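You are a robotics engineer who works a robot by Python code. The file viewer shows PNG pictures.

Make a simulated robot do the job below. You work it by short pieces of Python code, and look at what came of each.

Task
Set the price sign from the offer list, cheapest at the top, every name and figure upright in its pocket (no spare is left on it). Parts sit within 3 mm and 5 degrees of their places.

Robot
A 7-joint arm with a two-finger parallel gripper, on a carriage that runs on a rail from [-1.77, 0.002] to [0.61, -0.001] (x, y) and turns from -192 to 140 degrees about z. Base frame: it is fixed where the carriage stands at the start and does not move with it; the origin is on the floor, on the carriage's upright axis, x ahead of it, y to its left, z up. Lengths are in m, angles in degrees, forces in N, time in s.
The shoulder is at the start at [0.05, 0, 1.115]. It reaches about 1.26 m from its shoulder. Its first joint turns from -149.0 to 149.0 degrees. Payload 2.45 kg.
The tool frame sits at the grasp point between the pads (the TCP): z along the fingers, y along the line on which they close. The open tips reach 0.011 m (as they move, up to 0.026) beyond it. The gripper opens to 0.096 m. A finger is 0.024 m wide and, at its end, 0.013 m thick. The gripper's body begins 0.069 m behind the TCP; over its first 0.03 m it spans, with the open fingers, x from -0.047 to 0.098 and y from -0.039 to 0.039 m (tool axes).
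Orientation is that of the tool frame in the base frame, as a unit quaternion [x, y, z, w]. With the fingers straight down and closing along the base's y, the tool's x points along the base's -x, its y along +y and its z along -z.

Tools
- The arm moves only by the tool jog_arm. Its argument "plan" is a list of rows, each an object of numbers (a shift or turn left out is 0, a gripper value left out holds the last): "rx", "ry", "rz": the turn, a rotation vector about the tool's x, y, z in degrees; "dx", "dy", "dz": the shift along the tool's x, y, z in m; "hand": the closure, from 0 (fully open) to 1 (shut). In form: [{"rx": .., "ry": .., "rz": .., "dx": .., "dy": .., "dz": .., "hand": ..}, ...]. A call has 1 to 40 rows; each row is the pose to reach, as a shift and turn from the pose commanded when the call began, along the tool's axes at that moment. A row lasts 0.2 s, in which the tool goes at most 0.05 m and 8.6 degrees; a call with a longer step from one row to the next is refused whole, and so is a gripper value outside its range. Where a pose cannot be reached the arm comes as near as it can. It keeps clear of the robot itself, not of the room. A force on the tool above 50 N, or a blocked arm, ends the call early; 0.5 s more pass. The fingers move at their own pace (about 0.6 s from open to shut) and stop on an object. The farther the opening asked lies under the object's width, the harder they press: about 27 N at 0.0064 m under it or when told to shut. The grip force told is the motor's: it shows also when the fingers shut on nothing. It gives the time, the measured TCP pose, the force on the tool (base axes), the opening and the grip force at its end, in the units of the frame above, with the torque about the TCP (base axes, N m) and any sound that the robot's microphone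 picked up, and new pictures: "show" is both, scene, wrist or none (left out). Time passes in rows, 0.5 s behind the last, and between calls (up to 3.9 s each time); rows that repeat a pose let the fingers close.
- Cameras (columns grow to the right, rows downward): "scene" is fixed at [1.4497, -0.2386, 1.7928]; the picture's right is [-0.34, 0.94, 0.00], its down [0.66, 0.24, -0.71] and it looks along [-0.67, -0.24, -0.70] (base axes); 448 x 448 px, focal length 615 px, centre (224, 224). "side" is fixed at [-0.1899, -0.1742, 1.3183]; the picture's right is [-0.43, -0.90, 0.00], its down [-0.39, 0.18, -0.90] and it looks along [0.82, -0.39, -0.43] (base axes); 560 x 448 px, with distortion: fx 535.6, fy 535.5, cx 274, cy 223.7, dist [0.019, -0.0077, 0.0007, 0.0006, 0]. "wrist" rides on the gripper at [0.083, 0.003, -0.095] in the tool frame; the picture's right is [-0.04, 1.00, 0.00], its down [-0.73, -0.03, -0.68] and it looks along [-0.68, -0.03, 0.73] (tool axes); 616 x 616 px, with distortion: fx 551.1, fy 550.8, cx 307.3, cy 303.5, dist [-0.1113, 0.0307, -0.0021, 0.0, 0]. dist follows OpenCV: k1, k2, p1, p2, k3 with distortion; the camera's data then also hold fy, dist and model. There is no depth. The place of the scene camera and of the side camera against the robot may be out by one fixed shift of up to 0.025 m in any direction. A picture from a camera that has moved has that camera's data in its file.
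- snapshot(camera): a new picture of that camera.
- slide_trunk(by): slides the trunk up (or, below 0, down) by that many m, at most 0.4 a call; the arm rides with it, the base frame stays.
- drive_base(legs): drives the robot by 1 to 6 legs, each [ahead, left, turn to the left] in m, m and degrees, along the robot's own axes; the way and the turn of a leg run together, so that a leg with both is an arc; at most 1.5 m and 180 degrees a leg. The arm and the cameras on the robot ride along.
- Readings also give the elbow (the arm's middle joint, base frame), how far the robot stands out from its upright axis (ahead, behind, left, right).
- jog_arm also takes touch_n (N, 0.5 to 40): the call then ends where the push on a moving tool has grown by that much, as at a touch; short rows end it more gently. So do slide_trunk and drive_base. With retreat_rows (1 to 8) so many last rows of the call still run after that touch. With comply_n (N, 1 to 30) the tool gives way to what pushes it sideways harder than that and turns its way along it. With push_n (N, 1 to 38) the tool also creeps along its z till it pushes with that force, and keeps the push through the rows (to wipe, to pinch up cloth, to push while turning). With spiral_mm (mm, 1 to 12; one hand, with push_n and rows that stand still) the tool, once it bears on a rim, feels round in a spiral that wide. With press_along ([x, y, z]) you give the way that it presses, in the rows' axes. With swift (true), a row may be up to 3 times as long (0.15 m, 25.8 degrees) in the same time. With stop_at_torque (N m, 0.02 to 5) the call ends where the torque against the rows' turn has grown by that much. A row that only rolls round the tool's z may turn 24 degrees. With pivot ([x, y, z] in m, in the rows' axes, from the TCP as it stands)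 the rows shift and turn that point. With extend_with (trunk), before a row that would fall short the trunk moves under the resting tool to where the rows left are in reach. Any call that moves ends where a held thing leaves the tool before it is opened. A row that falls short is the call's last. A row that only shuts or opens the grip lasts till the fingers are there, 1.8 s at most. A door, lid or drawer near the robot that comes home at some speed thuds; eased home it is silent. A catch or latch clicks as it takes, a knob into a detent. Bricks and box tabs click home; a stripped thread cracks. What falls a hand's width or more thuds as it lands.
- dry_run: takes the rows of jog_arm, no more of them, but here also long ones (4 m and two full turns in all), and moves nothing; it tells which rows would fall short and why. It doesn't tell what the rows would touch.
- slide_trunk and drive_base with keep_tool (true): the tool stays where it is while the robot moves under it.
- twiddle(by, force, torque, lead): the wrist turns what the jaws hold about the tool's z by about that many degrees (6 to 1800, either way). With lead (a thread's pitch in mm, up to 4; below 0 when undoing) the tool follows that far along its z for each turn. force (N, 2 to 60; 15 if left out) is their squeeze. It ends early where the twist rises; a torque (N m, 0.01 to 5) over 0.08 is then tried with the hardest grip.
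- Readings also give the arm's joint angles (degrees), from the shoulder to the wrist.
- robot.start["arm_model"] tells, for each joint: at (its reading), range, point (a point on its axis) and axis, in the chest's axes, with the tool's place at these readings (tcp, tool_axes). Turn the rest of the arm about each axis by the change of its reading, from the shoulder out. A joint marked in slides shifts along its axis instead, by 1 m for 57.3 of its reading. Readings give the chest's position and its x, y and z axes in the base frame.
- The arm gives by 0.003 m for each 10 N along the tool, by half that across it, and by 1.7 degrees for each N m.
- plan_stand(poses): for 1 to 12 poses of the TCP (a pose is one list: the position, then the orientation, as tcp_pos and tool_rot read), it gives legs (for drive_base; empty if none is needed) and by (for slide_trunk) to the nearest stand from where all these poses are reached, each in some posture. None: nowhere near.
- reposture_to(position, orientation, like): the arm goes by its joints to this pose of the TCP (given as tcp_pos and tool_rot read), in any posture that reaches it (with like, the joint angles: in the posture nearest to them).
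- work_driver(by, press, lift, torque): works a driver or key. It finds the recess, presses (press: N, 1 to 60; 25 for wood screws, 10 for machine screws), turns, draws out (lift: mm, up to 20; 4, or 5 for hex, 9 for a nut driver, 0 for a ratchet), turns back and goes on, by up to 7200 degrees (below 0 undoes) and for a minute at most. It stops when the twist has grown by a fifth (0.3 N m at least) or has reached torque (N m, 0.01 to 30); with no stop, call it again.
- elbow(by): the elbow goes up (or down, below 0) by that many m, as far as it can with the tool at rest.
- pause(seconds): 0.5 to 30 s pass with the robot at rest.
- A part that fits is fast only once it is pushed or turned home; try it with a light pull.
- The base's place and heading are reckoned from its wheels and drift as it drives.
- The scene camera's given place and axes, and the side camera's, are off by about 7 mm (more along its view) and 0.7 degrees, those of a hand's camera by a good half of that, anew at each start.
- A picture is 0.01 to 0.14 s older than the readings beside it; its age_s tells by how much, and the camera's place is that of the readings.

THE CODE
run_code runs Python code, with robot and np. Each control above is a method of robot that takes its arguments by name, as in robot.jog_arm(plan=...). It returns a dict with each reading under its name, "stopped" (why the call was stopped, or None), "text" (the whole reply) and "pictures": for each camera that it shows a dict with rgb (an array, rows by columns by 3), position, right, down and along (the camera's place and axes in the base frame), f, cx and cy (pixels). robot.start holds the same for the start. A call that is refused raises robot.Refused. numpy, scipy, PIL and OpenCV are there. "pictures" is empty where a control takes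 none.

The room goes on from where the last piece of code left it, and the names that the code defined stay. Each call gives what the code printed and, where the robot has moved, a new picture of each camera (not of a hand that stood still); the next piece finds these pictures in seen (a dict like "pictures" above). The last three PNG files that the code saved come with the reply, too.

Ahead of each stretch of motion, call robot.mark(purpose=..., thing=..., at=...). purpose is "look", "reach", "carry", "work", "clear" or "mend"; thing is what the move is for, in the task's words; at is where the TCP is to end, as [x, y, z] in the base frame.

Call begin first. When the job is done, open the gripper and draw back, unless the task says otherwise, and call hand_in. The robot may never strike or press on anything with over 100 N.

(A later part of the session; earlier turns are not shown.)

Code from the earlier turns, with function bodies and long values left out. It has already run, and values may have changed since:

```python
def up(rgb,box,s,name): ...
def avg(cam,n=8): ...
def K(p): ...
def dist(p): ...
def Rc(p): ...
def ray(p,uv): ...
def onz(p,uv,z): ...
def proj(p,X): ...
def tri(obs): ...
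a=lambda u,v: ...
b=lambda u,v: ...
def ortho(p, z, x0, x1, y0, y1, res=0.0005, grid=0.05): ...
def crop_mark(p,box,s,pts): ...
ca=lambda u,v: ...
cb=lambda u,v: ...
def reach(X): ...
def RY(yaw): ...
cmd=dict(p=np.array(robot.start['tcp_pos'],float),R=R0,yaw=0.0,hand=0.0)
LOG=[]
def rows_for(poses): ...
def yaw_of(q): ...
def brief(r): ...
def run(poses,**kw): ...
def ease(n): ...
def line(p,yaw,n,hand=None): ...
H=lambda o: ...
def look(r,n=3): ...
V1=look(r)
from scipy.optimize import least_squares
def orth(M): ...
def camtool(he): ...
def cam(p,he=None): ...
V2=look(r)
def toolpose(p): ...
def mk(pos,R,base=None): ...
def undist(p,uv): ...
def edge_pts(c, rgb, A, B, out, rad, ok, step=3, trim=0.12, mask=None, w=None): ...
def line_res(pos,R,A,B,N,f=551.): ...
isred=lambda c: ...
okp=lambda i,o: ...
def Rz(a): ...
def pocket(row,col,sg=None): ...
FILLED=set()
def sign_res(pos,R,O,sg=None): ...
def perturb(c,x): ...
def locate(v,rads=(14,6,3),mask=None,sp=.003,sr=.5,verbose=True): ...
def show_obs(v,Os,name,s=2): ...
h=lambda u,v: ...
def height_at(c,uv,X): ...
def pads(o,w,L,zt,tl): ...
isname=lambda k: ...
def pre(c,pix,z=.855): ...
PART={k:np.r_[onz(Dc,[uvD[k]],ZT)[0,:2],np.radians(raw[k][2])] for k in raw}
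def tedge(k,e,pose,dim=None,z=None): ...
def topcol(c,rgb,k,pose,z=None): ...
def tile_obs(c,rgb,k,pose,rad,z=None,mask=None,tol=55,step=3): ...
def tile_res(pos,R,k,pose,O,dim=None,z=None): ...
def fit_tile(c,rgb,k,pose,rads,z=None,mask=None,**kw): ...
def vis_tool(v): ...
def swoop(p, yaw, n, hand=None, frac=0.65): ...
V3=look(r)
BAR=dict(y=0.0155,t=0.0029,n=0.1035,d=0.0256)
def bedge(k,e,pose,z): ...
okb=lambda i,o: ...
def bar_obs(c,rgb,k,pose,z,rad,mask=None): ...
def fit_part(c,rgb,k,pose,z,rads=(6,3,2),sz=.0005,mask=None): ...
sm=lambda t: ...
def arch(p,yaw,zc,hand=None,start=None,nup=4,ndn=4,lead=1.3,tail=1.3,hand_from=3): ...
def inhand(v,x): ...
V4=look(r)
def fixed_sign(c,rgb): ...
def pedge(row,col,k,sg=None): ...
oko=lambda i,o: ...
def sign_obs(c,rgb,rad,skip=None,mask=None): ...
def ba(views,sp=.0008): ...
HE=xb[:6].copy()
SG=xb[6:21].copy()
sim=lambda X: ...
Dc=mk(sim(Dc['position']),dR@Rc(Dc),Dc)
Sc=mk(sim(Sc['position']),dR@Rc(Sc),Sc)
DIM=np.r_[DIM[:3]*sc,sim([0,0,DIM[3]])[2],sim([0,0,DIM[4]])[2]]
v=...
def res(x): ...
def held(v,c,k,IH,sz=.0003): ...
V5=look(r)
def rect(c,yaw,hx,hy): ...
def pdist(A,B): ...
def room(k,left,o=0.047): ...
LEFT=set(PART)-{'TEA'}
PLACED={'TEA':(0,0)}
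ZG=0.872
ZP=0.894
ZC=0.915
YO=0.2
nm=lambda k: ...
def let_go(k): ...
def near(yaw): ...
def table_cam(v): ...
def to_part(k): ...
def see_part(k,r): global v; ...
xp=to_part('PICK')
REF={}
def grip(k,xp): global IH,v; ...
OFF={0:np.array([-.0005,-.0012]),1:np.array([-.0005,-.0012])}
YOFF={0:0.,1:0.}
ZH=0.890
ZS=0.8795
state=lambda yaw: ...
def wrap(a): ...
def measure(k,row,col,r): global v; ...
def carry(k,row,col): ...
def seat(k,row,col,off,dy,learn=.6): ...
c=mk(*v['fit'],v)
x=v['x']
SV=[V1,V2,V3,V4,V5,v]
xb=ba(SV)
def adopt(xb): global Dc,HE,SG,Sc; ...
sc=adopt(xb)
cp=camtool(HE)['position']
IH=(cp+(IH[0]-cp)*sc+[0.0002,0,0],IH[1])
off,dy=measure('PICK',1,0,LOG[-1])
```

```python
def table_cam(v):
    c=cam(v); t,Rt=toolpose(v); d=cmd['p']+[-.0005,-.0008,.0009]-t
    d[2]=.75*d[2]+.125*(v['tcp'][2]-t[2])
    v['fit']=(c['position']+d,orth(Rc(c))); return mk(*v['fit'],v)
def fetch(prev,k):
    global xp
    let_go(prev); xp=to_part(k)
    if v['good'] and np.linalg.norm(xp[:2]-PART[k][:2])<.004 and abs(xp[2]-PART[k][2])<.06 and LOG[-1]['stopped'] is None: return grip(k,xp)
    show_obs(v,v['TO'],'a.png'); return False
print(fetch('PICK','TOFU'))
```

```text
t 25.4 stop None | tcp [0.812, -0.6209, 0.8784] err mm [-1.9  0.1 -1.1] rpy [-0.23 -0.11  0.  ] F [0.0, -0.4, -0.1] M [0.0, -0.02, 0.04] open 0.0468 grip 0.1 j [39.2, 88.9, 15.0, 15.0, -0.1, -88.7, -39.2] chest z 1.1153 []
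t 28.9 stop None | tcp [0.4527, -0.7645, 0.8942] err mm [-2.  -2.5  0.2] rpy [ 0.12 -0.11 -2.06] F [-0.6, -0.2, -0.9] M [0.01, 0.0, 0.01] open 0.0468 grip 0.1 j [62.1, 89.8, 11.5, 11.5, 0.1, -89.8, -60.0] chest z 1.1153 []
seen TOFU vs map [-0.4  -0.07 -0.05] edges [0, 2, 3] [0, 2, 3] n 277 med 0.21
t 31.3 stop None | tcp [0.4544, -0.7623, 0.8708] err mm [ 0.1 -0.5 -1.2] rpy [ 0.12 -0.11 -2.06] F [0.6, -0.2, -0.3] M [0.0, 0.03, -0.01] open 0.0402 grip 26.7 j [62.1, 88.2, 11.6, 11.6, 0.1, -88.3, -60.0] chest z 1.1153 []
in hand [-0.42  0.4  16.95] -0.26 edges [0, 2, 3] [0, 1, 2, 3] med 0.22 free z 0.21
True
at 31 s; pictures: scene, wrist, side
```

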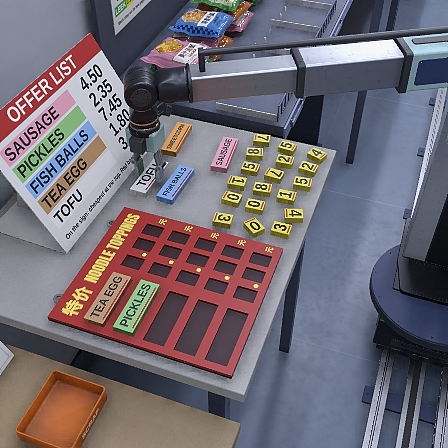

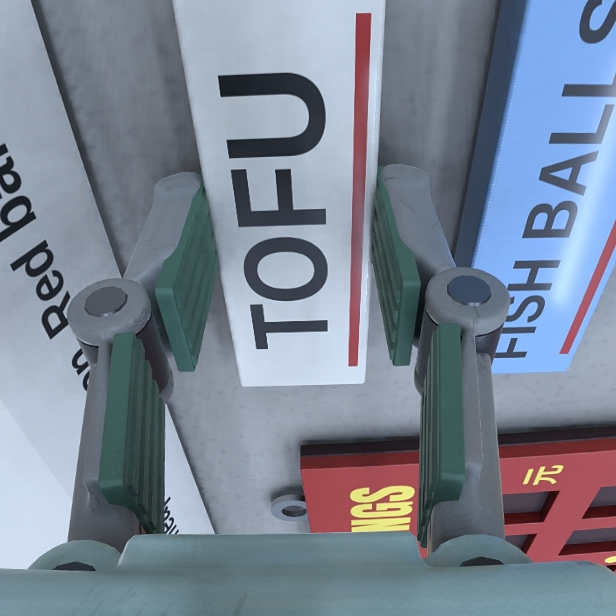

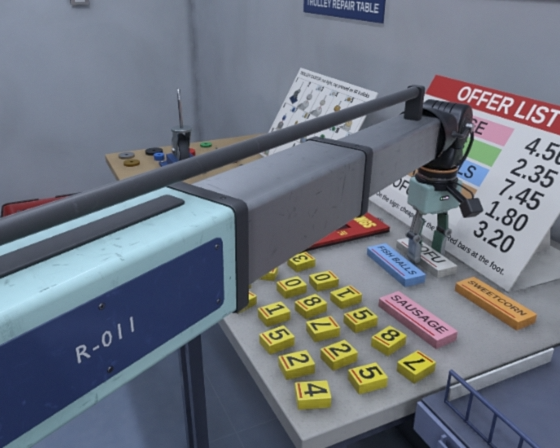

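```python
def put(k,row,col):
    global off,dy
    off,dy=carry(k,row,col); hv=v
    n=sum(len(u) for _,u,_ in v['O'])
    if np.abs(off).max()<.003 and abs(dy)<1.2 and n>90 and abs(v['x'][3]-SG[2]-.0195)<.002:
        SV.append(v); return seat(k,row,col,off-([.0002,0] if isname(k) else 0),dy)
    show_obs(v,v['O']+v['TO'],'a.png'); return False
ok=put('TOFU',2,0)
```

```text
t 34.9 stop None | tcp [0.8126, -0.5609, 0.8901] err mm [-1.2  0.2  0.1] rpy [-0.11  0.    0.11] F [-0.5, 0.0, -0.6] M [0.0, 0.0, -0.02] open 0.0402 grip 26.3 j [36.4, 89.5, 14.0, 14.0, -0.1, -89.5, -36.6] chest z 1.1153 []
n 161 med 0.09 d [-0.94 -0.68 -1.22] [-0.04 -0.01  0.07]
held: change in hand [-0.01 -0.   -0.    0.  ] edges [0, 2, 3] [0, 1, 2, 3] med 0.17
>> off mm [-0.35 -0.38] deg 0.12 top above sign 19.9 vis-cmd [-0.02 -1.37  0.23]
t 36.3 stop None | tcp [0.8128, -0.5615, 0.8809] err mm [-1.6 -0.8  1.4] rpy [0.   0.   0.11] F [-0.1, 0.1, 1.3] M [0.03, 0.02, -0.03] open 0.0402 grip 26.6 j [36.3, 88.9, 14.0, 14.0, 0.0, -88.9, -36.5] chest z 1.1153 []
n 151 med 0.09 d [ 0.2  -0.16 -0.9 ] [ 0.04 -0.01 -0.02]
held: change in hand [-0.01 -0.    0.    0.  ] edges [0, 2, 3] [0, 1, 2, 3] med 0.15
>> off mm [-0.22 -0.16] deg 0.01 top above sign 9.7 vis-cmd [-0.45 -1.52  0.63]
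seated True
at 36 s; pictures: scene, wrist, side
```

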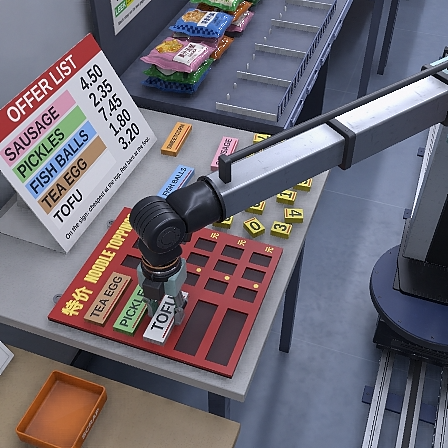

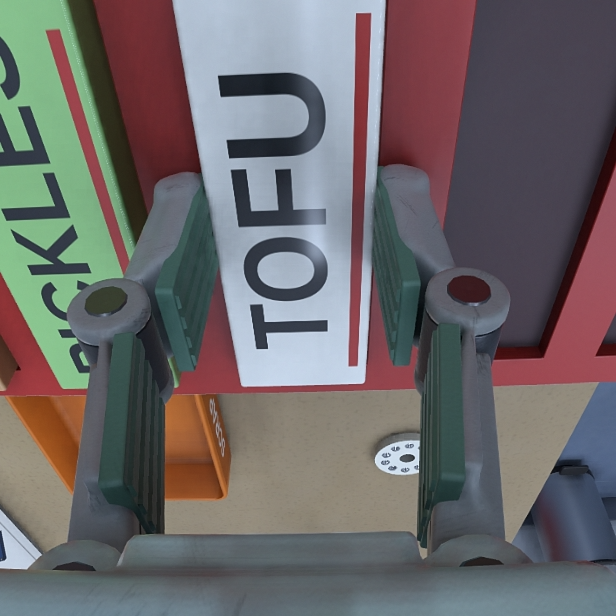

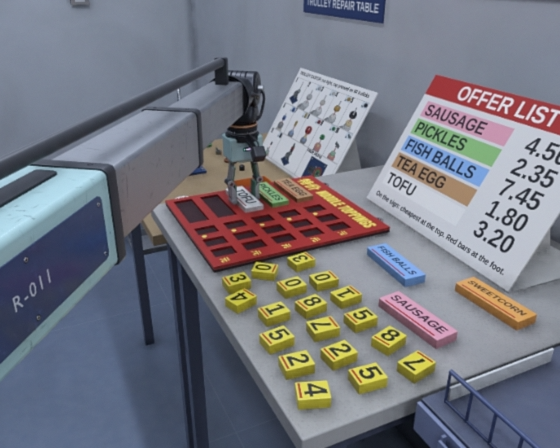

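```python
ok=fetch('TOFU','SAUS') and put('SAUS',3,0); print(ok)
```

```text
t 36.8 stop None | tcp [0.8126, -0.5616, 0.8807] err mm [-1.8 -0.9  1.2] rpy [-0.   -0.11  0.11] F [-0.1, -0.9, 0.1] M [0.0, 0.02, -0.01] open 0.0467 grip 0.1 j [36.4, 88.9, 14.0, 14.0, 0.0, -88.8, -36.5] chest z 1.1153 []
t 40.7 stop None | tcp [0.3096, -0.6283, 0.8936] err mm [ 0.3 -0.9 -0.4] rpy [0.12 0.11 5.5 ] F [0.7, 0.8, 0.2] M [-0.01, -0.02, -0.01] open 0.0467 grip 0.1 j [67.6, 89.6, 6.3, 6.3, -0.1, -89.7, -73.1] chest z 1.1153 []
seen SAUS vs map [ 1.92  0.05 -0.19] edges [0, 2, 3] [0, 2, 3] n 255 med 0.26
t 42.3 stop None | tcp [0.31, -0.6282, 0.8714] err mm [-1.4 -1.1 -0.6] rpy [0.13 0.22 5.39] F [-0.5, -0.2, 1.6] M [0.03, 0.03, 0.04] open 0.0399 grip 16.7 j [67.4, 87.8, 6.3, 6.3, -0.1, -87.9, -73.0] chest z 1.1153 []
in hand [-0.22  0.43 17.18] -0.26 edges [2, 3] [0, 1, 2, 3] med 0.21 free z 0.69
t 46.5 stop None | tcp [0.8148, -0.501, 0.8887] err mm [ 0.3 -0.  -1.3] rpy [0.12 0.23 0.34] F [0.0, 0.1, -0.3] M [0.0, 0.01, 0.0] open 0.0399 grip 26.1 j [33.3, 89.5, 13.0, 13.0, -0.1, -89.8, -33.6] chest z 1.1153 []
n 168 med 0.07 d [-0.03 -0.63 -0.86] [ 0.02 -0.01  0.  ]
held: change in hand [ 0.04  0.02 -0.05  0.  ] edges [0, 2, 3] [0, 1, 2, 3] med 0.2
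>> off mm [ 0.46 -0.26] deg 0.18 top above sign 19.4 vis-cmd [ 0.49 -1.54  0.04]
t 48.0 stop None | tcp [0.8139, -0.5016, 0.8809] err mm [-0.4 -0.9  1.4] rpy [ 0.11  0.11 -0.11] F [2.8, -0.5, -0.1] M [0.0, -0.03, 0.04] open 0.0399 grip 27.2 j [33.3, 88.8, 13.0, 13.0, 0.0, -89.0, -33.2] chest z 1.1153 []
n 169 med 0.07 d [ 0.15 -1.16  0.06] [-0.   -0.03  0.02]
held: change in hand [ 0.02  0.01 -0.01  0.  ] edges [0, 2, 3] [0, 1, 2, 3] med 0.26
>> off mm [-0.03  0.18] deg -0.25 top above sign 9.2 vis-cmd [ 0.24 -1.34  0.34]
seated True
True
at 48 s; pictures: scene, wrist, side
```

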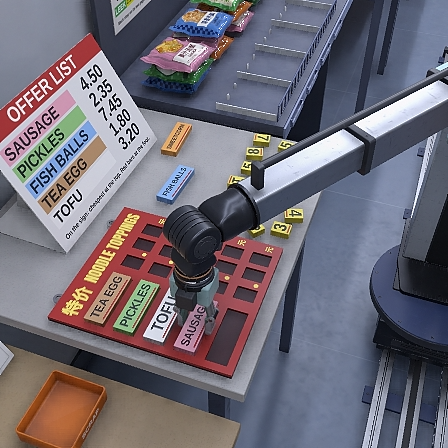

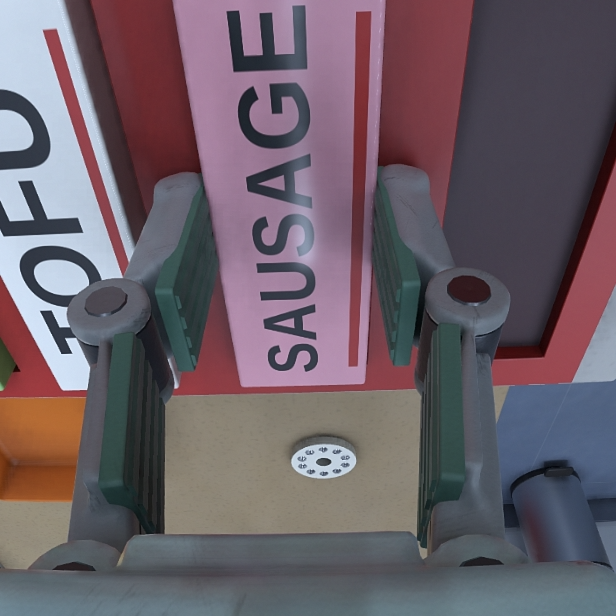

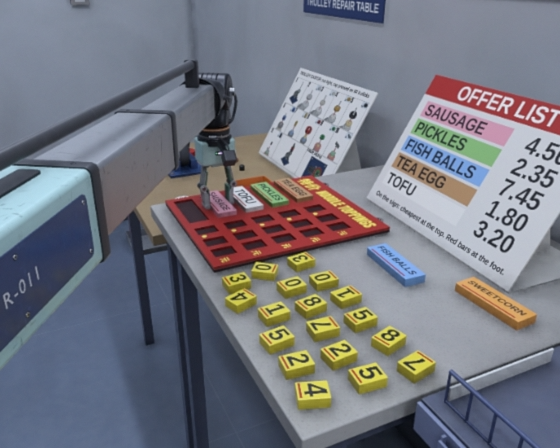

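```python
for vv,k in ((SV[5],'TEA'),(SV[6],'TEA'),(SV[7],'PICK'),(SV[8],'TOFU'),(v,'TOFU')):
    c=locate(vv,(4,2.5),sp=.001,sr=.08,verbose=False); pk=pocket(*PLACED[k])
    x,O,B,f=fit_part(c,vv['rgb'],k,np.r_[pk[:2],SG[3]],SG[2]+.009,sz=.003)
    print(k,np.round((x[:2]-pk[:2])*1e3,2),np.round(np.degrees(x[2]-SG[3]),2),np.round((x[3]-SG[2])*1e3,2),[e for e,_,_ in O],[e for e,_,_ in B],np.round(np.median(abs(f)),2))
PROUD=0.0090
def locate2(v,sp=.001):
    c=locate(v,rads=(9,4,2.5),sp=sp,sr=.08); c0=cam(v); obs=[]
    for k,rc in PLACED.items():
        pk=pocket(*rc)
        if np.linalg.norm(pk[:2]-cmd['p'][:2])>.16 or np.linalg.norm(pk[:2]-cmd['p'][:2])<.01: continue
        try: x,O,B,f=fit_part(c,v['rgb'],k,np.r_[pk[:2],SG[3]],SG[2]+PROUD,sz=1e-5)
        except Exception: continue
        if len(f)>40 and np.median(abs(f))<.3 and np.linalg.norm(x[:2]-pk[:2])<.003 and abs(x[2]-SG[3])<.05: obs.append((k,np.r_[pk[:2],SG[3],SG[2]+PROUD],O,B))
    zc=cmd['p'][2]+.0002
    def res(x):
        pos,R=perturb(c0,x); o=[sign_res(pos,R,v['O']),x[:3]/sp,x[3:6]/np.radians(.08)]
        for i,(k,p0,O,B) in enumerate(obs):
            d=x[6+4*i:10+4*i]; p=p0+d
            o+=[tile_res(pos,R,k,p[:3],O,z=p[3])*.2,d/[.0004,.0004,.02,.0002]]+[line_res(pos,R,*bedge(k,e,p[:3],p[3])[:2],N)*.5 for e,uv,N in B]
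        return np.concatenate(o)
    s=least_squares(res,np.r_[c['position']-c0['position'],np.zeros(3+4*len(obs))],x_scale=1e-3,loss='soft_l1',f_scale=.7)
    v['fit']=perturb(c0,s.x); print('with',[o[0] for o in obs],'d',np.round(s.x[:3]*1e3,2))
    return mk(*v['fit'],v)
def measure(k,row,col,r):
    global v
    v=look(r); v['skip']=FILLED|{(row,col)}
    c=locate2(v) if row==4 else locate(v,rads=(9,4,2.5),sp=.001,sr=.08)
    x=held(v,c,k,IH,sz=1e-5)
    off=x[:2]-pocket(row,col)[:2]; dy=wrap(np.degrees(x[2]-SG[3]))
    print('>> off mm',np.round(off*1e3,2),'deg',np.round(dy,2),'top above sign',np.round((x[3]-SG[2])*1e3,1),'vis-cmd',np.round((vis_tool(v)[0]-cmd['p'])*1e3,2))
    v['x']=x; return off,dy
if fetch('SAUS','FISH'):
    off,dy=carry('FISH',4,0); show_obs(v,v['O']+v['TO'],'a.png')
```

```text
TEA [ 0.76 -0.11] 0.04 9.6 [0, 2, 3] [1, 2, 3] 0.09
TEA [0.87 0.  ] 0.06 9.64 [0, 2, 3] [1, 2, 3] 0.06
PICK [ 0.06 -0.24] 0.05 9.47 [0, 2, 3] [1, 2, 3] 0.09
TOFU [ 0.06 -0.17] 0.08 9.43 [0, 2, 3] [1, 2, 3] 0.04
TOFU [-0.18 -0.14] 0.02 9.62 [0, 2, 3] [1, 2, 3] 0.06
t 48.7 stop None | tcp [0.8126, -0.5022, 0.8805] err mm [-1.7 -1.5  1. ] rpy [ 0.11  0.11 -0.11] F [-0.1, -0.4, 0.4] M [0.0, 0.0, 0.0] open 0.0467 grip 0.0 j [33.3, 88.8, 13.0, 13.0, 0.0, -89.0, -33.2] chest z 1.1153 []
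t 52.3 stop None | tcp [0.4535, -0.6966, 0.8935] err mm [-1.2 -0.6 -0.5] rpy [ 0.11  0.23 -2.63] F [0.5, 0.5, 0.1] M [0.0, 0.04, 0.04] open 0.0467 grip 0.1 j [59.9, 89.7, 9.9, 9.9, -0.1, -89.9, -57.1] chest z 1.1153 []
seen FISH vs map [ 1.26 -0.04  0.04] edges [0, 2, 3] [0, 2, 3] n 262 med 0.21
t 54.6 stop None | tcp [0.4554, -0.6968, 0.8721] err mm [-0.7 -1.   0.1] rpy [ 0.11  0.23 -2.63] F [1.3, -0.2, -0.2] M [-0.01, -0.01, -0.02] open 0.04 grip 26.6 j [59.8, 88.1, 9.9, 9.9, -0.1, -88.4, -57.1] chest z 1.1153 []
in hand [ 0.08  0.42 17.31] -0.19 edges [2, 3] [0, 2, 3] med 0.27 free z 1.1
t 58.3 stop None | tcp [0.8123, -0.4406, 0.8896] err mm [-2.5  0.3 -0.4] rpy [ 0.12 -0.23 -0.23] F [-0.5, 0.3, -0.1] M [0.02, -0.02, -0.01] open 0.04 grip 26.8 j [30.0, 89.5, 12.1, 12.1, 0.1, -89.3, -29.9] chest z 1.1153 []
n 43 med 0.08 d [ 0.4  -0.99  0.33] [ 0.01 -0.01 -0.02]
numpy/_core/fromnumeric.py:3860: RuntimeWarning: Mean of empty slice.
  return _methods._mean(a, axis=axis, dtype=dtype,
numpy/_core/_methods.py:136: RuntimeWarning: invalid value encountered in divide
  ret = um.true_divide(
with ['SAUS'] d [ 0.4  -0.97  0.28]
held: change in hand [0.45 0.01 0.06 0.  ] edges [0, 2, 3] [0, 2, 3] med 0.17
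>> off mm [-0.14  0.39] deg -0.22 top above sign 19.4 vis-cmd [-0.54 -1.    0.14]
at 58 s; pictures: scene, wrist, side, a.png
```

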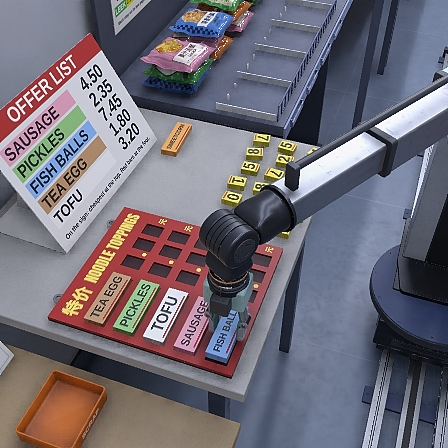

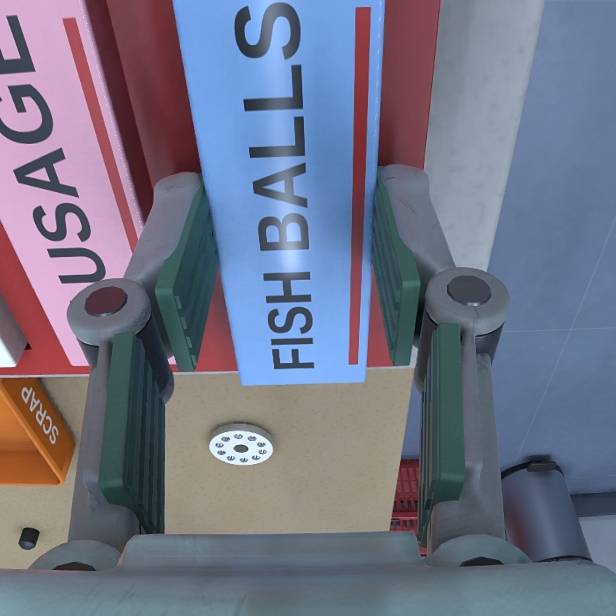

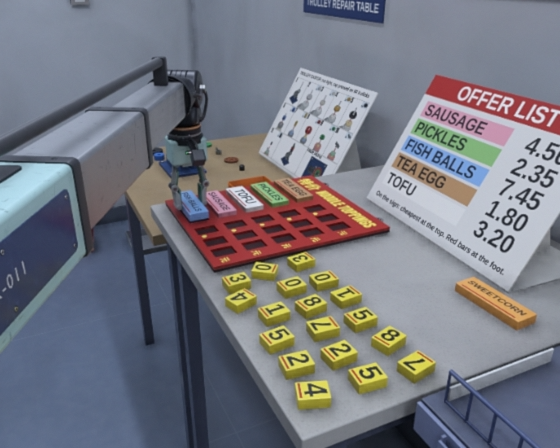

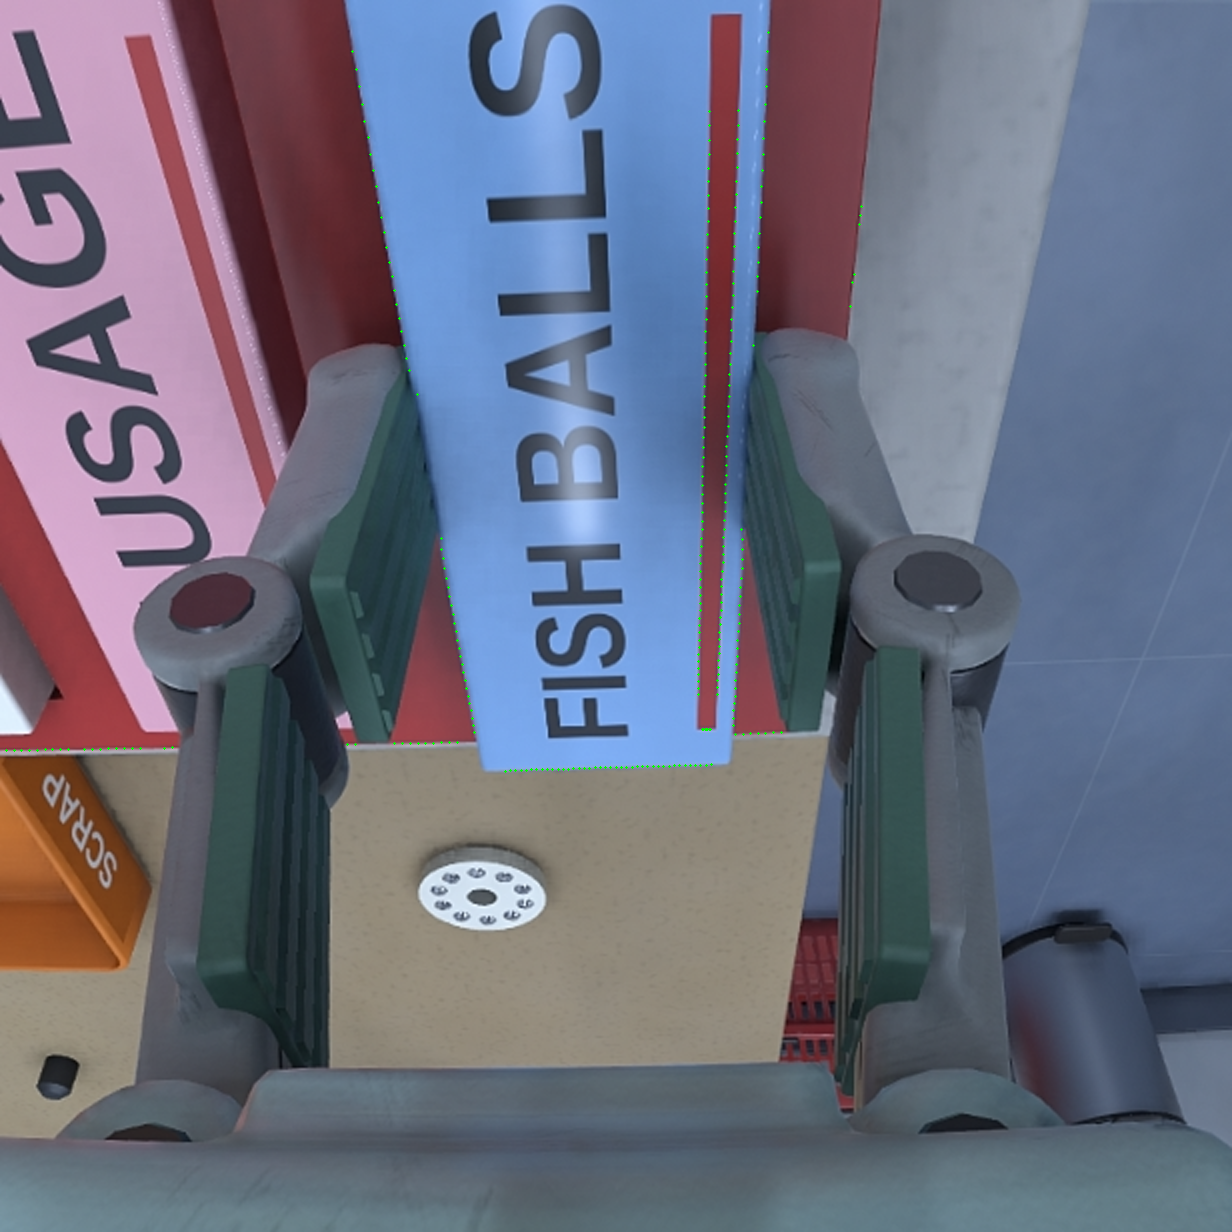

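```python
import warnings; warnings.filterwarnings('ignore')
PROUD=0.0095
isred2=lambda c:c[0]>75 and c[0]>1.35*c[1] and c[0]>1.25*c[2] and c[2]>0.9*c[1]
oko=lambda i,o:(isred(i) and o[0]<i[0]-35 and o[0]>1.3*o[1]) or (isred2(i) and o[1]>90 and o[2]>85 and abs(o[0]-o[1])<22 and abs(o[2]-o[1])<35)
okp=lambda i,o:isred2(o) and o[0]>95 and i[0]<o[0]-30 and i[1]<100 and i[0]>i[1]-3
off,dy=measure('FISH',4,0,LOG[-1])
if np.abs(off).max()<.0015: ok=seat('FISH',4,0,off-[.0005,0],dy*.5,learn=0)
```

```text
n 78 med 0.07 d [ 0.4  -1.    0.33] [ 0.01 -0.01 -0.02]
with ['SAUS'] d [ 0.34 -1.    0.38]
held: change in hand [0.44 0.01 0.05 0.  ] edges [0, 2, 3] [0, 2, 3] med 0.17
>> off mm [-0.24  0.36] deg -0.23 top above sign 19.5 vis-cmd [-0.62 -1.03  0.23]
t 59.8 stop None | tcp [0.8146, -0.442, 0.8802] err mm [-1.  -0.8  0.7] rpy [ 0.    0.   -0.23] F [0.2, 0.9, 0.7] M [0.08, 0.13, 0.02] open 0.04 grip 26.5 j [30.0, 88.8, 12.1, 12.1, 0.1, -88.8, -29.9] chest z 1.1153 []
n 119 med 0.1 d [ 0.7  -1.1   0.71] [-0.01 -0.02  0.01]
with ['SAUS'] d [ 1.38 -0.98  0.16]
held: change in hand [0.25 0.02 0.04 0.  ] edges [0, 2, 3] [0, 2, 3] med 0.18
>> off mm [ 0.84 -0.12] deg -0.19 top above sign 9.6 vis-cmd [-0.02 -1.16  0.84]
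seated True
at 60 s; pictures: scene, wrist, side
```

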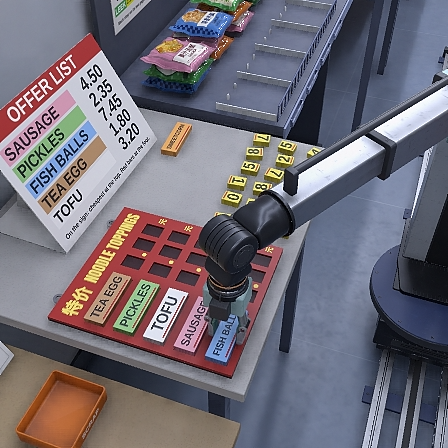

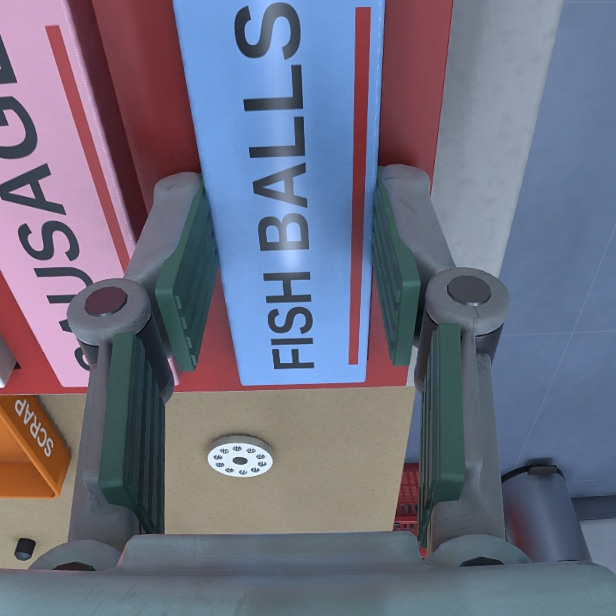

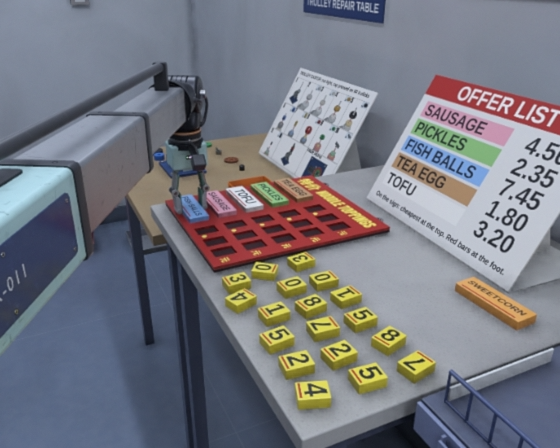

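```python
PLAN=[('1b',0,1),('8b',0,2),('0b',0,3),('2b',1,1),('3b',1,2),('5c',1,3),('3a',2,1),('2a',2,2),('0c',2,3),('4a',3,1),('5a',3,2),('0a',3,3),('7b',4,1),('4b',4,2),('5b',4,3)]
l=set(LEFT)
for k,_,_ in PLAN: print(k,np.round(PART[k]*[1,1,57.3],3),room(k,l)); l.discard(k)
def sidestep(k):
    (a_,_),(b_,_)=room(k,LEFT|{k}); s=max(0,(3.4-a_)/2)-max(0,(3.4-b_)/2)
    return Rz(PART[k][2])[:2,:2]@[0,s*1e-3]
def to_part(k):
    p=PART[k]; yaw=near(np.degrees(p[2])+YO); s=sidestep(k)
    robot.mark(purpose='reach',thing=nm(k),at=[p[0],p[1],ZG])
    r=run(arch([p[0]+.0015+s[0],p[1]+.0005+s[1],ZP],yaw,ZC)); return see_part(k,r)
let_go('FISH'); xp=to_part('1b')
c=mk(*v['fit'],v); x,O,B,f=fit_part(c,v['rgb'],'8b',PART['8b'],DIM[3],rads=(9,4,2),sz=1e-5); print((x[:3]-PART['8b'])*[1e3,1e3,57.3])
print([(e,np.round(np.median(((onz(c,uv,DIM[3])-np.r_[xp[:2],0])@Rz(xp[2]))[:,e//2])*1e3,2)) for e,uv,N in v['TO']])
show_obs(v,v['TO']+O+B,'a.png')
```

```text
1b [ 0.408 -0.443  3.556] [(1.0, '8b'), (25.1, '4a')]
8b [ 0.402 -0.502  7.975] [(5.4, '1a'), (23.8, '7b')]
0b [  0.528  -0.483 141.537] [(10.7, '3b'), (16.1, '3a')]
2b [ 0.293 -0.422 -5.866] [(1.6, '2a'), (26.7, '4b')]
3b [ 0.514 -0.425  1.149] [(30.4, '4a'), (26.3, '4a')]
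5c [ 0.35  -0.421  5.366] [(11.5, '7b'), (70.7, '7b')]
3a [  0.53   -0.554 187.247] [(33.4, '0c'), (47.6, '0a')]
2a [ 0.286 -0.482  4.275] [(18.2, '8a'), (26.8, '5b')]
0c [ 0.464 -0.501  2.885] [(-0.4, '0a'), (29.6, '4a')]
4a [  0.461  -0.412 197.514] [(112.9, '7b'), (87.6, '0a')]
5a [ 0.34  -0.551  2.482] [(27.1, '8a'), (3.9, '7b')]
0a [  0.459  -0.558 178.691] [(34.9, '1a'), (28.9, '1a')]
7b [  0.345  -0.49  176.138] [(82.5, '8a'), (35.2, '1a')]
4b [  0.236  -0.414 -19.948] [(18.0, '5b'), (76.0, '5b')]
5b [ 0.232 -0.491 -5.19 ] [(8.8, '7a'), (68.8, '7a')]
t 60.6 stop None | tcp [0.8145, -0.4416, 0.8794] err mm [-1.1 -0.4 -0.1] rpy [ 0.11  0.11 -0.23] F [-0.1, 0.0, 0.3] M [-0.01, 0.0, 0.01] open 0.0467 grip 0.1 j [30.0, 88.8, 12.1, 12.1, 0.0, -88.8, -29.8] chest z 1.1153 []
t 64.1 stop None | tcp [0.4079, -0.4415, 0.8942] err mm [-1.3 -0.   0.2] rpy [-0.23 -0.11  3.55] F [0.6, 0.0, 0.4] M [-0.04, 0.01, 0.0] open 0.0467 grip 0.1 j [51.1, 89.6, 3.1, 3.1, 0.1, -89.3, -54.6] chest z 1.1153 []
seen 1b vs map [ 1.77 -0.19 -1.53] edges [0, 1, 2, 3] [0, 1, 2, 3] n 182 med 0.25
[ 1.55913538 -0.10286548 -0.78661088]
[(0, np.float64(14.59)), (1, np.float64(-14.82)), (2, np.float64(19.51)), (3, np.float64(-19.89)), (0, np.float64(12.72)), (1, np.float64(-12.61)), (2, np.float64(17.03)), (3, np.float64(14.15))]
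at 64 s; pictures: scene, wrist, side, a.png
```

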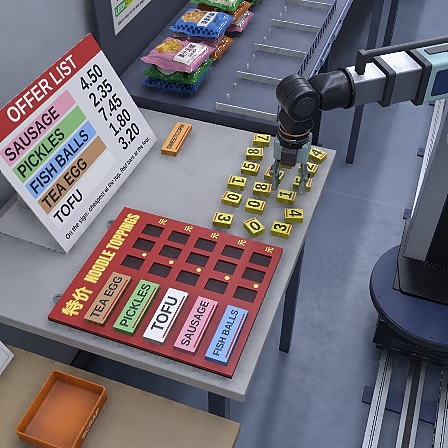

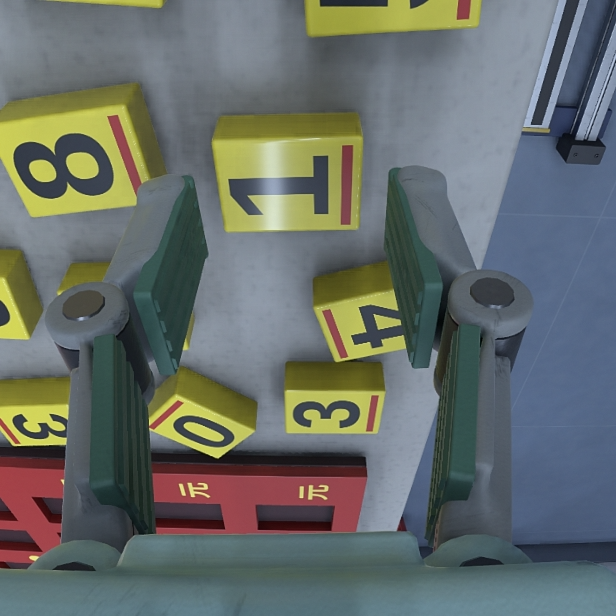

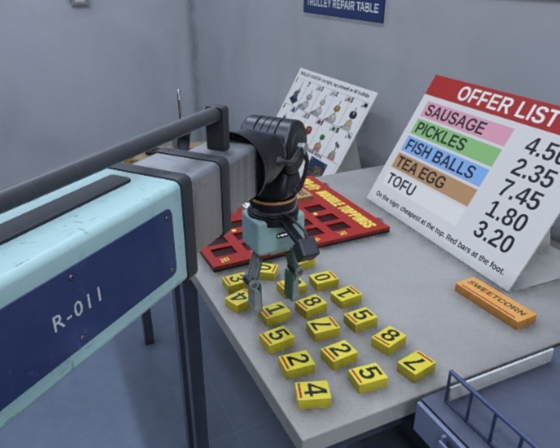

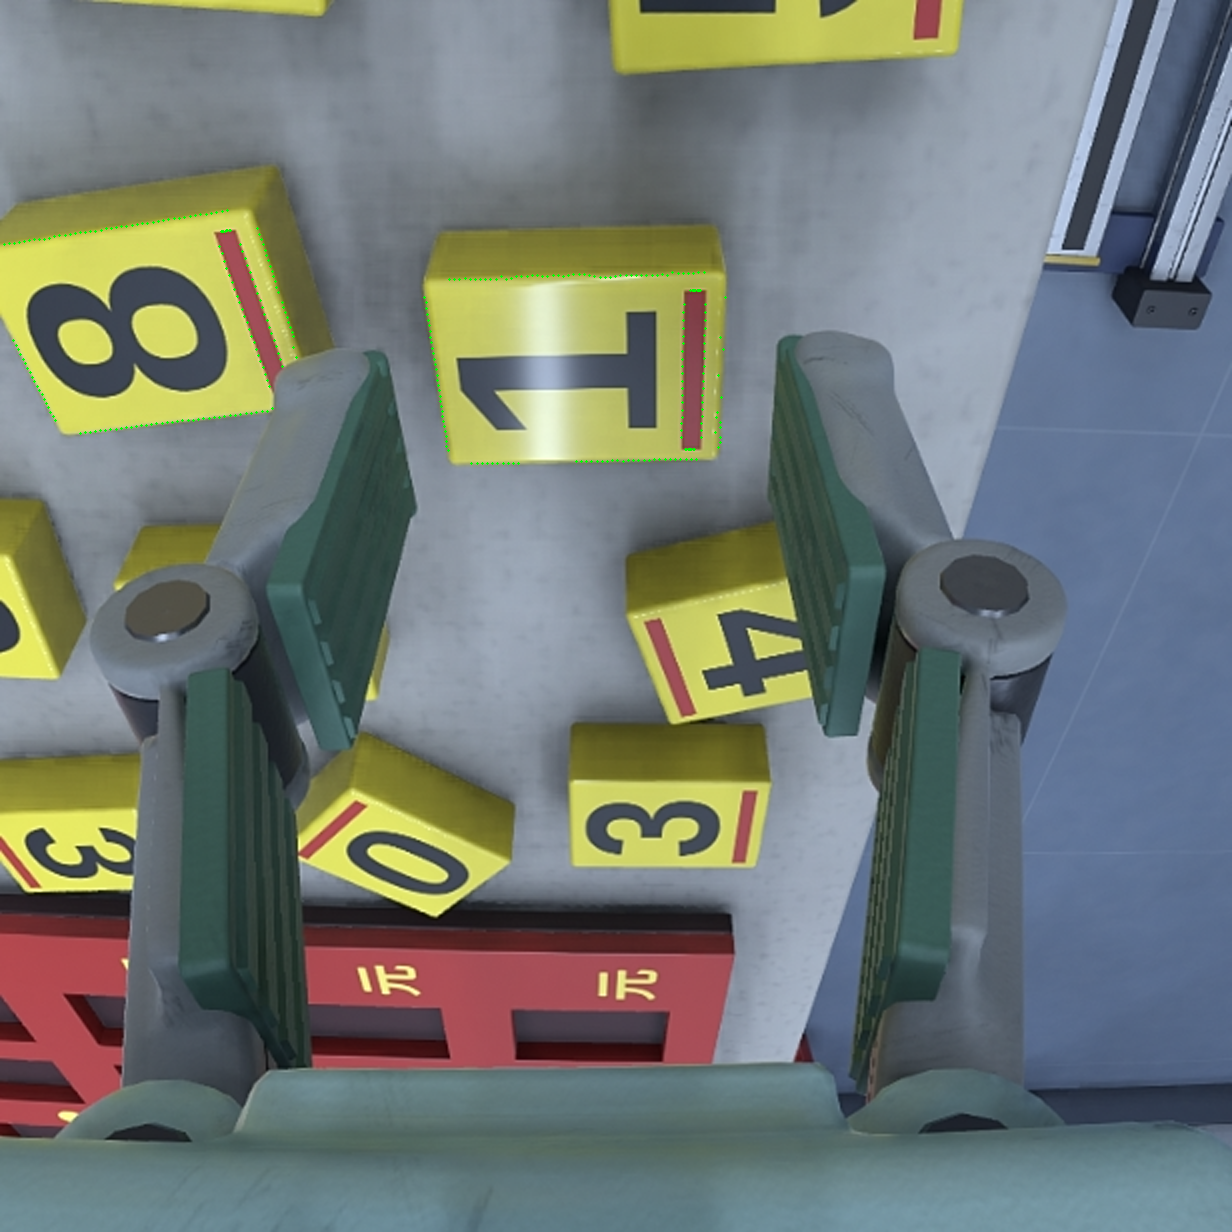

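```python
def grip(k,xp):
    global v,IH
    c=mk(*v['fit'],v); d=xp-PART[k]; PART[k]=xp.copy()
    for dd,j in room(k,LEFT|{k}):
        if dd<6:
            x,O,B,f=fit_part(c,v['rgb'],j,PART[j],DIM[3],rads=(9,4,2),sz=1e-5)
            if len(f)>50 and np.median(abs(f))<.4 and np.linalg.norm(x[:2]-PART[j][:2])<.006: PART[j]=x[:3]
            else: print('neighbour not fitted',j)
    print('room',room(k,LEFT|{k}))
    t,Rt=vis_tool(v)
    g=np.r_[cmd['p'][:2]+(xp[:2]-(t+Rt@[0,.0004,0])[:2])+sidestep(k),ZG]; yaw=near(np.degrees(xp[2])+YO)
    robot.mark(purpose='reach',thing=nm(k),at=g.tolist())
    r=run(swoop(g,yaw,4,frac=.5)+[(g,yaw,H(0.033))])
    v=look(r); c=table_cam(v); ft=v['fit']
    x,O,B,f=fit_part(c,v['rgb'],k,xp,DIM[3],rads=(10,4,2),sz=1e-5); v['TO']=O+B; IH=inhand(v,x)
    x2=fit_part(c,v['rgb'],k,x[:3],DIM[3],rads=(2,),sz=.003)[0]
    ends={e:np.median(((onz(c,uv,x[3])-np.r_[x[:2],0])@Rz(x[2]))[:,0]) for e,uv,N in B if e<2}
    print('in hand',np.round(IH[0]*1e3,2),np.round(wrap(IH[1]),2),'edges',[e for e,_,_ in O],[e for e,_,_ in B],'med',np.round(np.median(abs(f)),2),'free z',np.round((x2[3]-DIM[3])*1e3,2),'bar',np.round(np.array(list(ends.values()))*1e3,2))
    return r['stopped'] is None and 0.037<r['opening']<0.0415 and np.abs(IH[0][:2]).max()<.003 and len(B)+len(O)>=6
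if grip('1b',xp):
    off,dy=carry('1b',0,1); show_obs(v,v['O']+v['TO'],'a.png')
```

```text
room [(1.0, '8b'), (22.6, '4a')]
t 65.8 stop None | tcp [0.4087, -0.4417, 0.8733] err mm [-1.4  0.1  1.3] rpy [-0.23 -0.11  2.06] F [0.5, 0.5, 0.2] M [0.01, -0.04, 0.0] open 0.0401 grip 17.0 j [51.0, 87.4, 3.1, 3.1, 0.0, -87.2, -53.1] chest z 1.1153 []
in hand [-0.31  0.37 17.38] -1.15 edges [0, 1, 2, 3] [0, 1, 2, 3] med 0.31 free z -0.09 bar [ 12.66 -12.58]
t 69.3 stop None | tcp [0.7109, -0.6804, 0.8895] err mm [ 0.1 -0.1 -0.5] rpy [0.   0.11 1.15] F [-0.4, -0.3, 0.4] M [-0.01, 0.02, -0.02] open 0.0401 grip 26.6 j [45.9, 89.5, 14.0, 14.0, -0.1, -89.6, -47.0] chest z 1.1153 []
n 386 med 0.25 d [-0.88  0.47 -1.1 ] [ 0.11  0.08 -0.06]
held: change in hand [-0.08  0.05 -0.34 -0.  ] edges [0, 1, 2, 3] [0, 1, 2, 3] med 0.29
>> off mm [-0.42  0.21] deg -0.29 top above sign 20.2 vis-cmd [-0.17 -1.25  1.05]
at 69 s; pictures: scene, wrist, side, a.png
```

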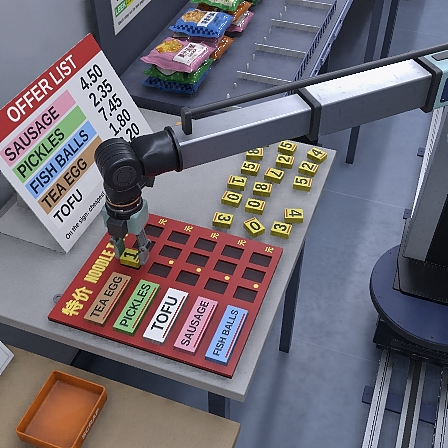

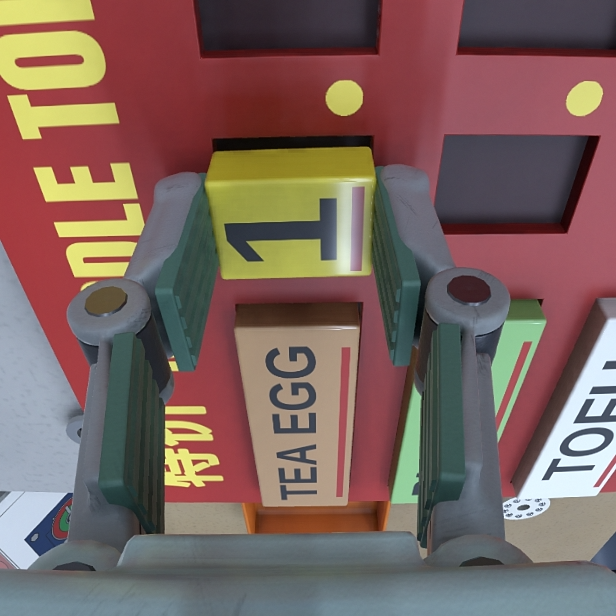

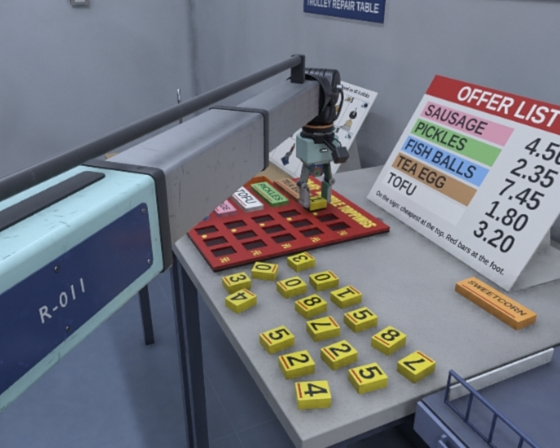

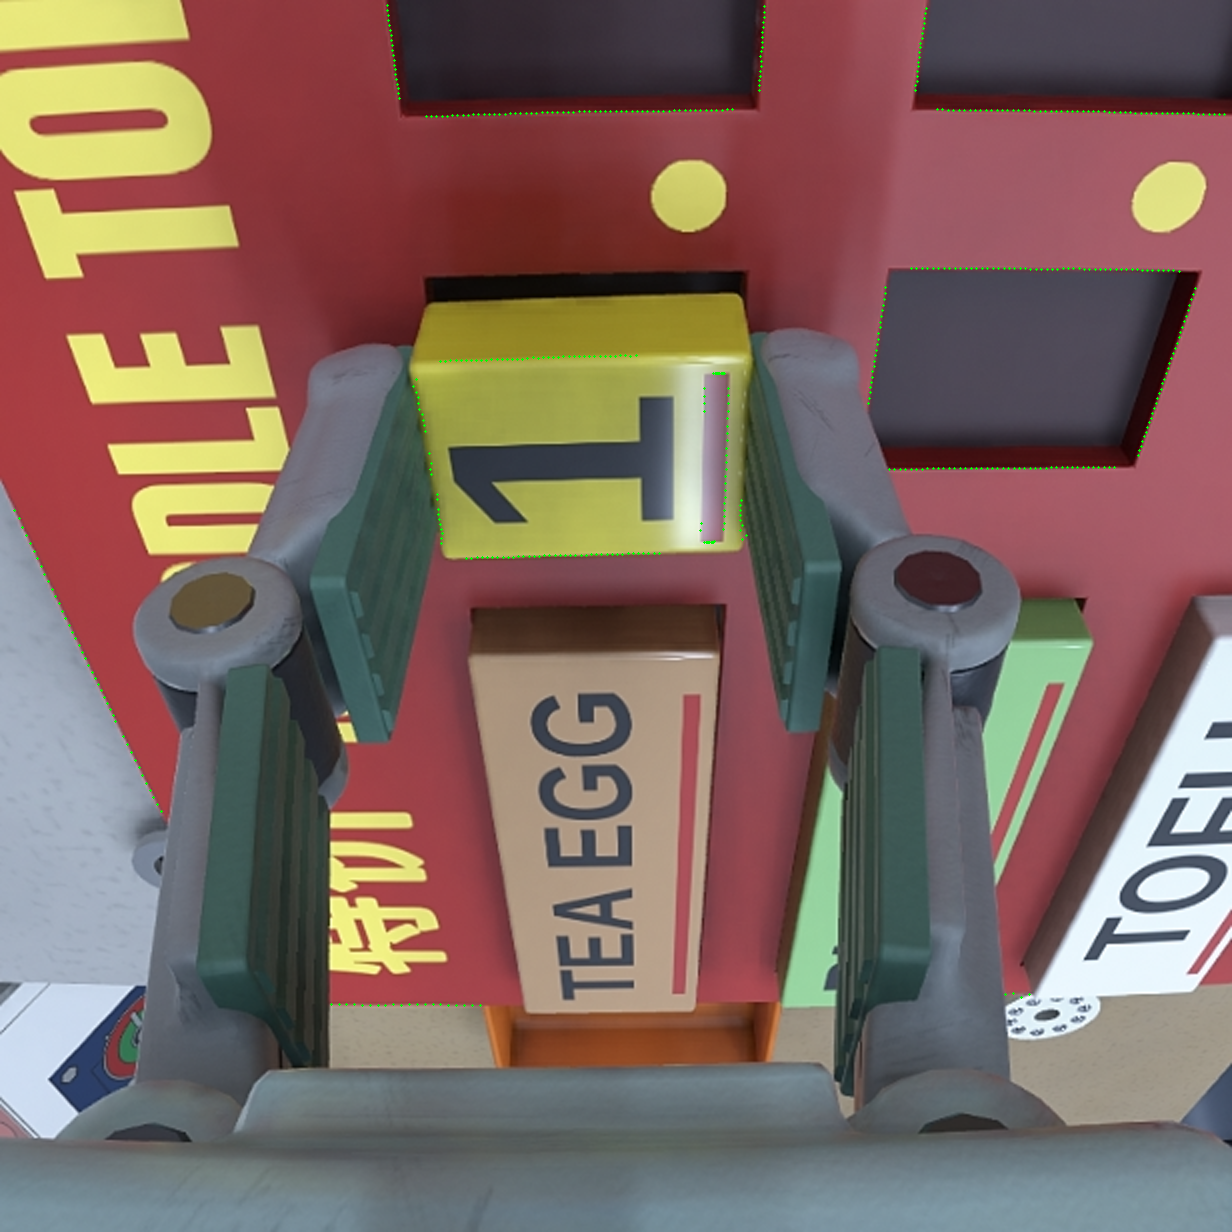

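```python
def measure(k,row,col,r):
    global v
    v=look(r); v['skip']=FILLED|({(row,col)} if cmd['p'][2]<.885 else set())
    c=locate(v,rads=(9,4,2.5),sp=.001,sr=.08)
    if row==4 or sum(len(u) for _,u,_ in v['O'])<150: c=locate2(v)
    x=held(v,c,k,IH,sz=1e-5)
    off=x[:2]-pocket(row,col)[:2]; dy=wrap(np.degrees(x[2]-SG[3]))
    # lower near edge of the held tile, as a check on tilt
    e=5 if state(cmd['yaw'])==0 else 4
    uv=edge_pts(c,v['rgb'],*tedge(k,e,x[:3],z=x[3]),5,lambda i,o:i[1]>70 and i[2]<.6*i[1] and o[1]<i[1]-25,w=(0,-1,0))
    low=''
    if len(uv)>8 and cmd['p'][2]>.885:
        X=(onz(c,uv,x[3]-(DIM[3]-DIM[4]))-np.r_[x[:2],0])@Rz(x[2]); low=np.round([np.median(X[:,0])*1e3,-np.degrees(np.polyfit(X[:,1],X[:,0],1)[0])],2)
    print('>> off mm',np.round(off*1e3,2),'deg',np.round(dy,2),'top above sign',np.round((x[3]-SG[2])*1e3,1),'vis-cmd',np.round((vis_tool(v)[0]-cmd['p'])*1e3,2),'low edge',low)
    v['x']=x; return off,dy
off,dy=measure('1b',0,1,LOG[-1])
xb=ba([V1,V2,V3,V4,SV[5],SV[7],SV[8],v]); sc=adopt(xb); cp=camtool(HE)['position']; IH=(cp+(IH[0]-cp)*sc,IH[1])
off,dy=measure('1b',0,1,LOG[-1]); SV.append(v)
for key,uv,N in v['O']: print(key,len(uv),np.round(np.median(line_res(*v['fit'],*pedge(*key)[:2],N)),2),end='; ')
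print()
if np.abs(off).max()<.0015: ok=seat('1b',0,1,off,dy)
```

```text
n 393 med 0.26 d [-0.86  0.48 -1.08] [ 0.11  0.09 -0.05]
held: change in hand [-0.07  0.06 -0.34 -0.  ] edges [0, 1, 2, 3] [0, 1, 2, 3] med 0.29
>> off mm [-0.41  0.22] deg -0.28 top above sign 20.2 vis-cmd [-0.16 -1.24  1.06] low edge [-15.26   1.04]
HE [-4.02  3.44  1.14] [-0.22 -0.14 -0.09]
SG [ 615.81 -680.95  853.46   -1.71   60.03   44.08   95.93  199.11   41.77   31.5   121.25  274.06  -46.02  275.02  -89.88] [0.59 0.59 0.63 1.65 0.1  0.09 0.17 0.34 0.08 0.06 0.25 0.47 0.09 0.48 0.17]
0 [-0.85  0.01  0.27] [-0.01 -0.03  0.02] 0.1
1 [ 0.05 -0.97  0.88] [-0.01  0.01  0.01] 0.14
2 [0.53 0.73 0.48] [-0.    0.03  0.03] 0.14
3 [0.44 0.03 0.65] [-0.04 -0.03 -0.06] 0.08
4 [ 0.31 -0.03 -0.21] [ 0.07 -0.05  0.01] 0.08
5 [-0.62 -0.35 -0.78] [-0.04 -0.02  0.06] 0.07
6 [ 0.3  -0.22 -0.49] [ 0.02 -0.02 -0.01] 0.06
7 [-0.15  0.8  -0.79] [ 0.02  0.11 -0.05] 0.14
n 394 med 0.14 d [-0.13  0.8  -0.77] [ 0.02  0.12 -0.05]
held: change in hand [-0.13  0.16 -0.22 -0.  ] edges [0, 1, 2, 3] [0, 1, 2, 3] med 0.29
>> off mm [-0.16  0.26] deg -0.22 top above sign 20.3 vis-cmd [ 0.52 -1.06  1.33] low edge [-15.28   1.04]
(-1, 0, 0) 20 -0.04; (-1, 3, 0) 4 0.22; (-1, 3, 3) 31 0.05; (-1, 4, 3) 11 -0.05; (0, 1, 1) 7 0.37; (0, 2, 0) 59 0.05; (0, 2, 2) 18 -0.38; (0, 2, 3) 20 -0.05; (1, 1, 0) 43 0.24; (1, 1, 1) 52 -0.42; (1, 1, 2) 34 -0.07; (1, 1, 3) 22 0.27; (1, 2, 0) 55 0.07; (1, 2, 3) 18 0.24; 
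t 70.6 stop None | tcp [0.71, -0.6812, 0.88] err mm [-1.  -0.6  0.5] rpy [0.   0.11 1.15] F [-0.2, -0.6, 0.3] M [-0.02, -0.02, 0.01] open 0.0401 grip 26.9 j [45.9, 88.9, 14.0, 14.0, -0.1, -89.0, -47.0] chest z 1.1153 []
n 400 med 0.16 d [-0.68 -0.32  0.53] [-0.01  0.04  0.06]
held: change in hand [-0.15  0.17 -0.28 -0.  ] edges [0, 1, 2, 3] [0, 1, 2, 3] med 0.32
>> off mm [-0.37 -0.18] deg -0.29 top above sign 10.3 vis-cmd [ 0.17 -1.27  1.79] low edge 
seated True
at 71 s; pictures: scene, wrist, side
```

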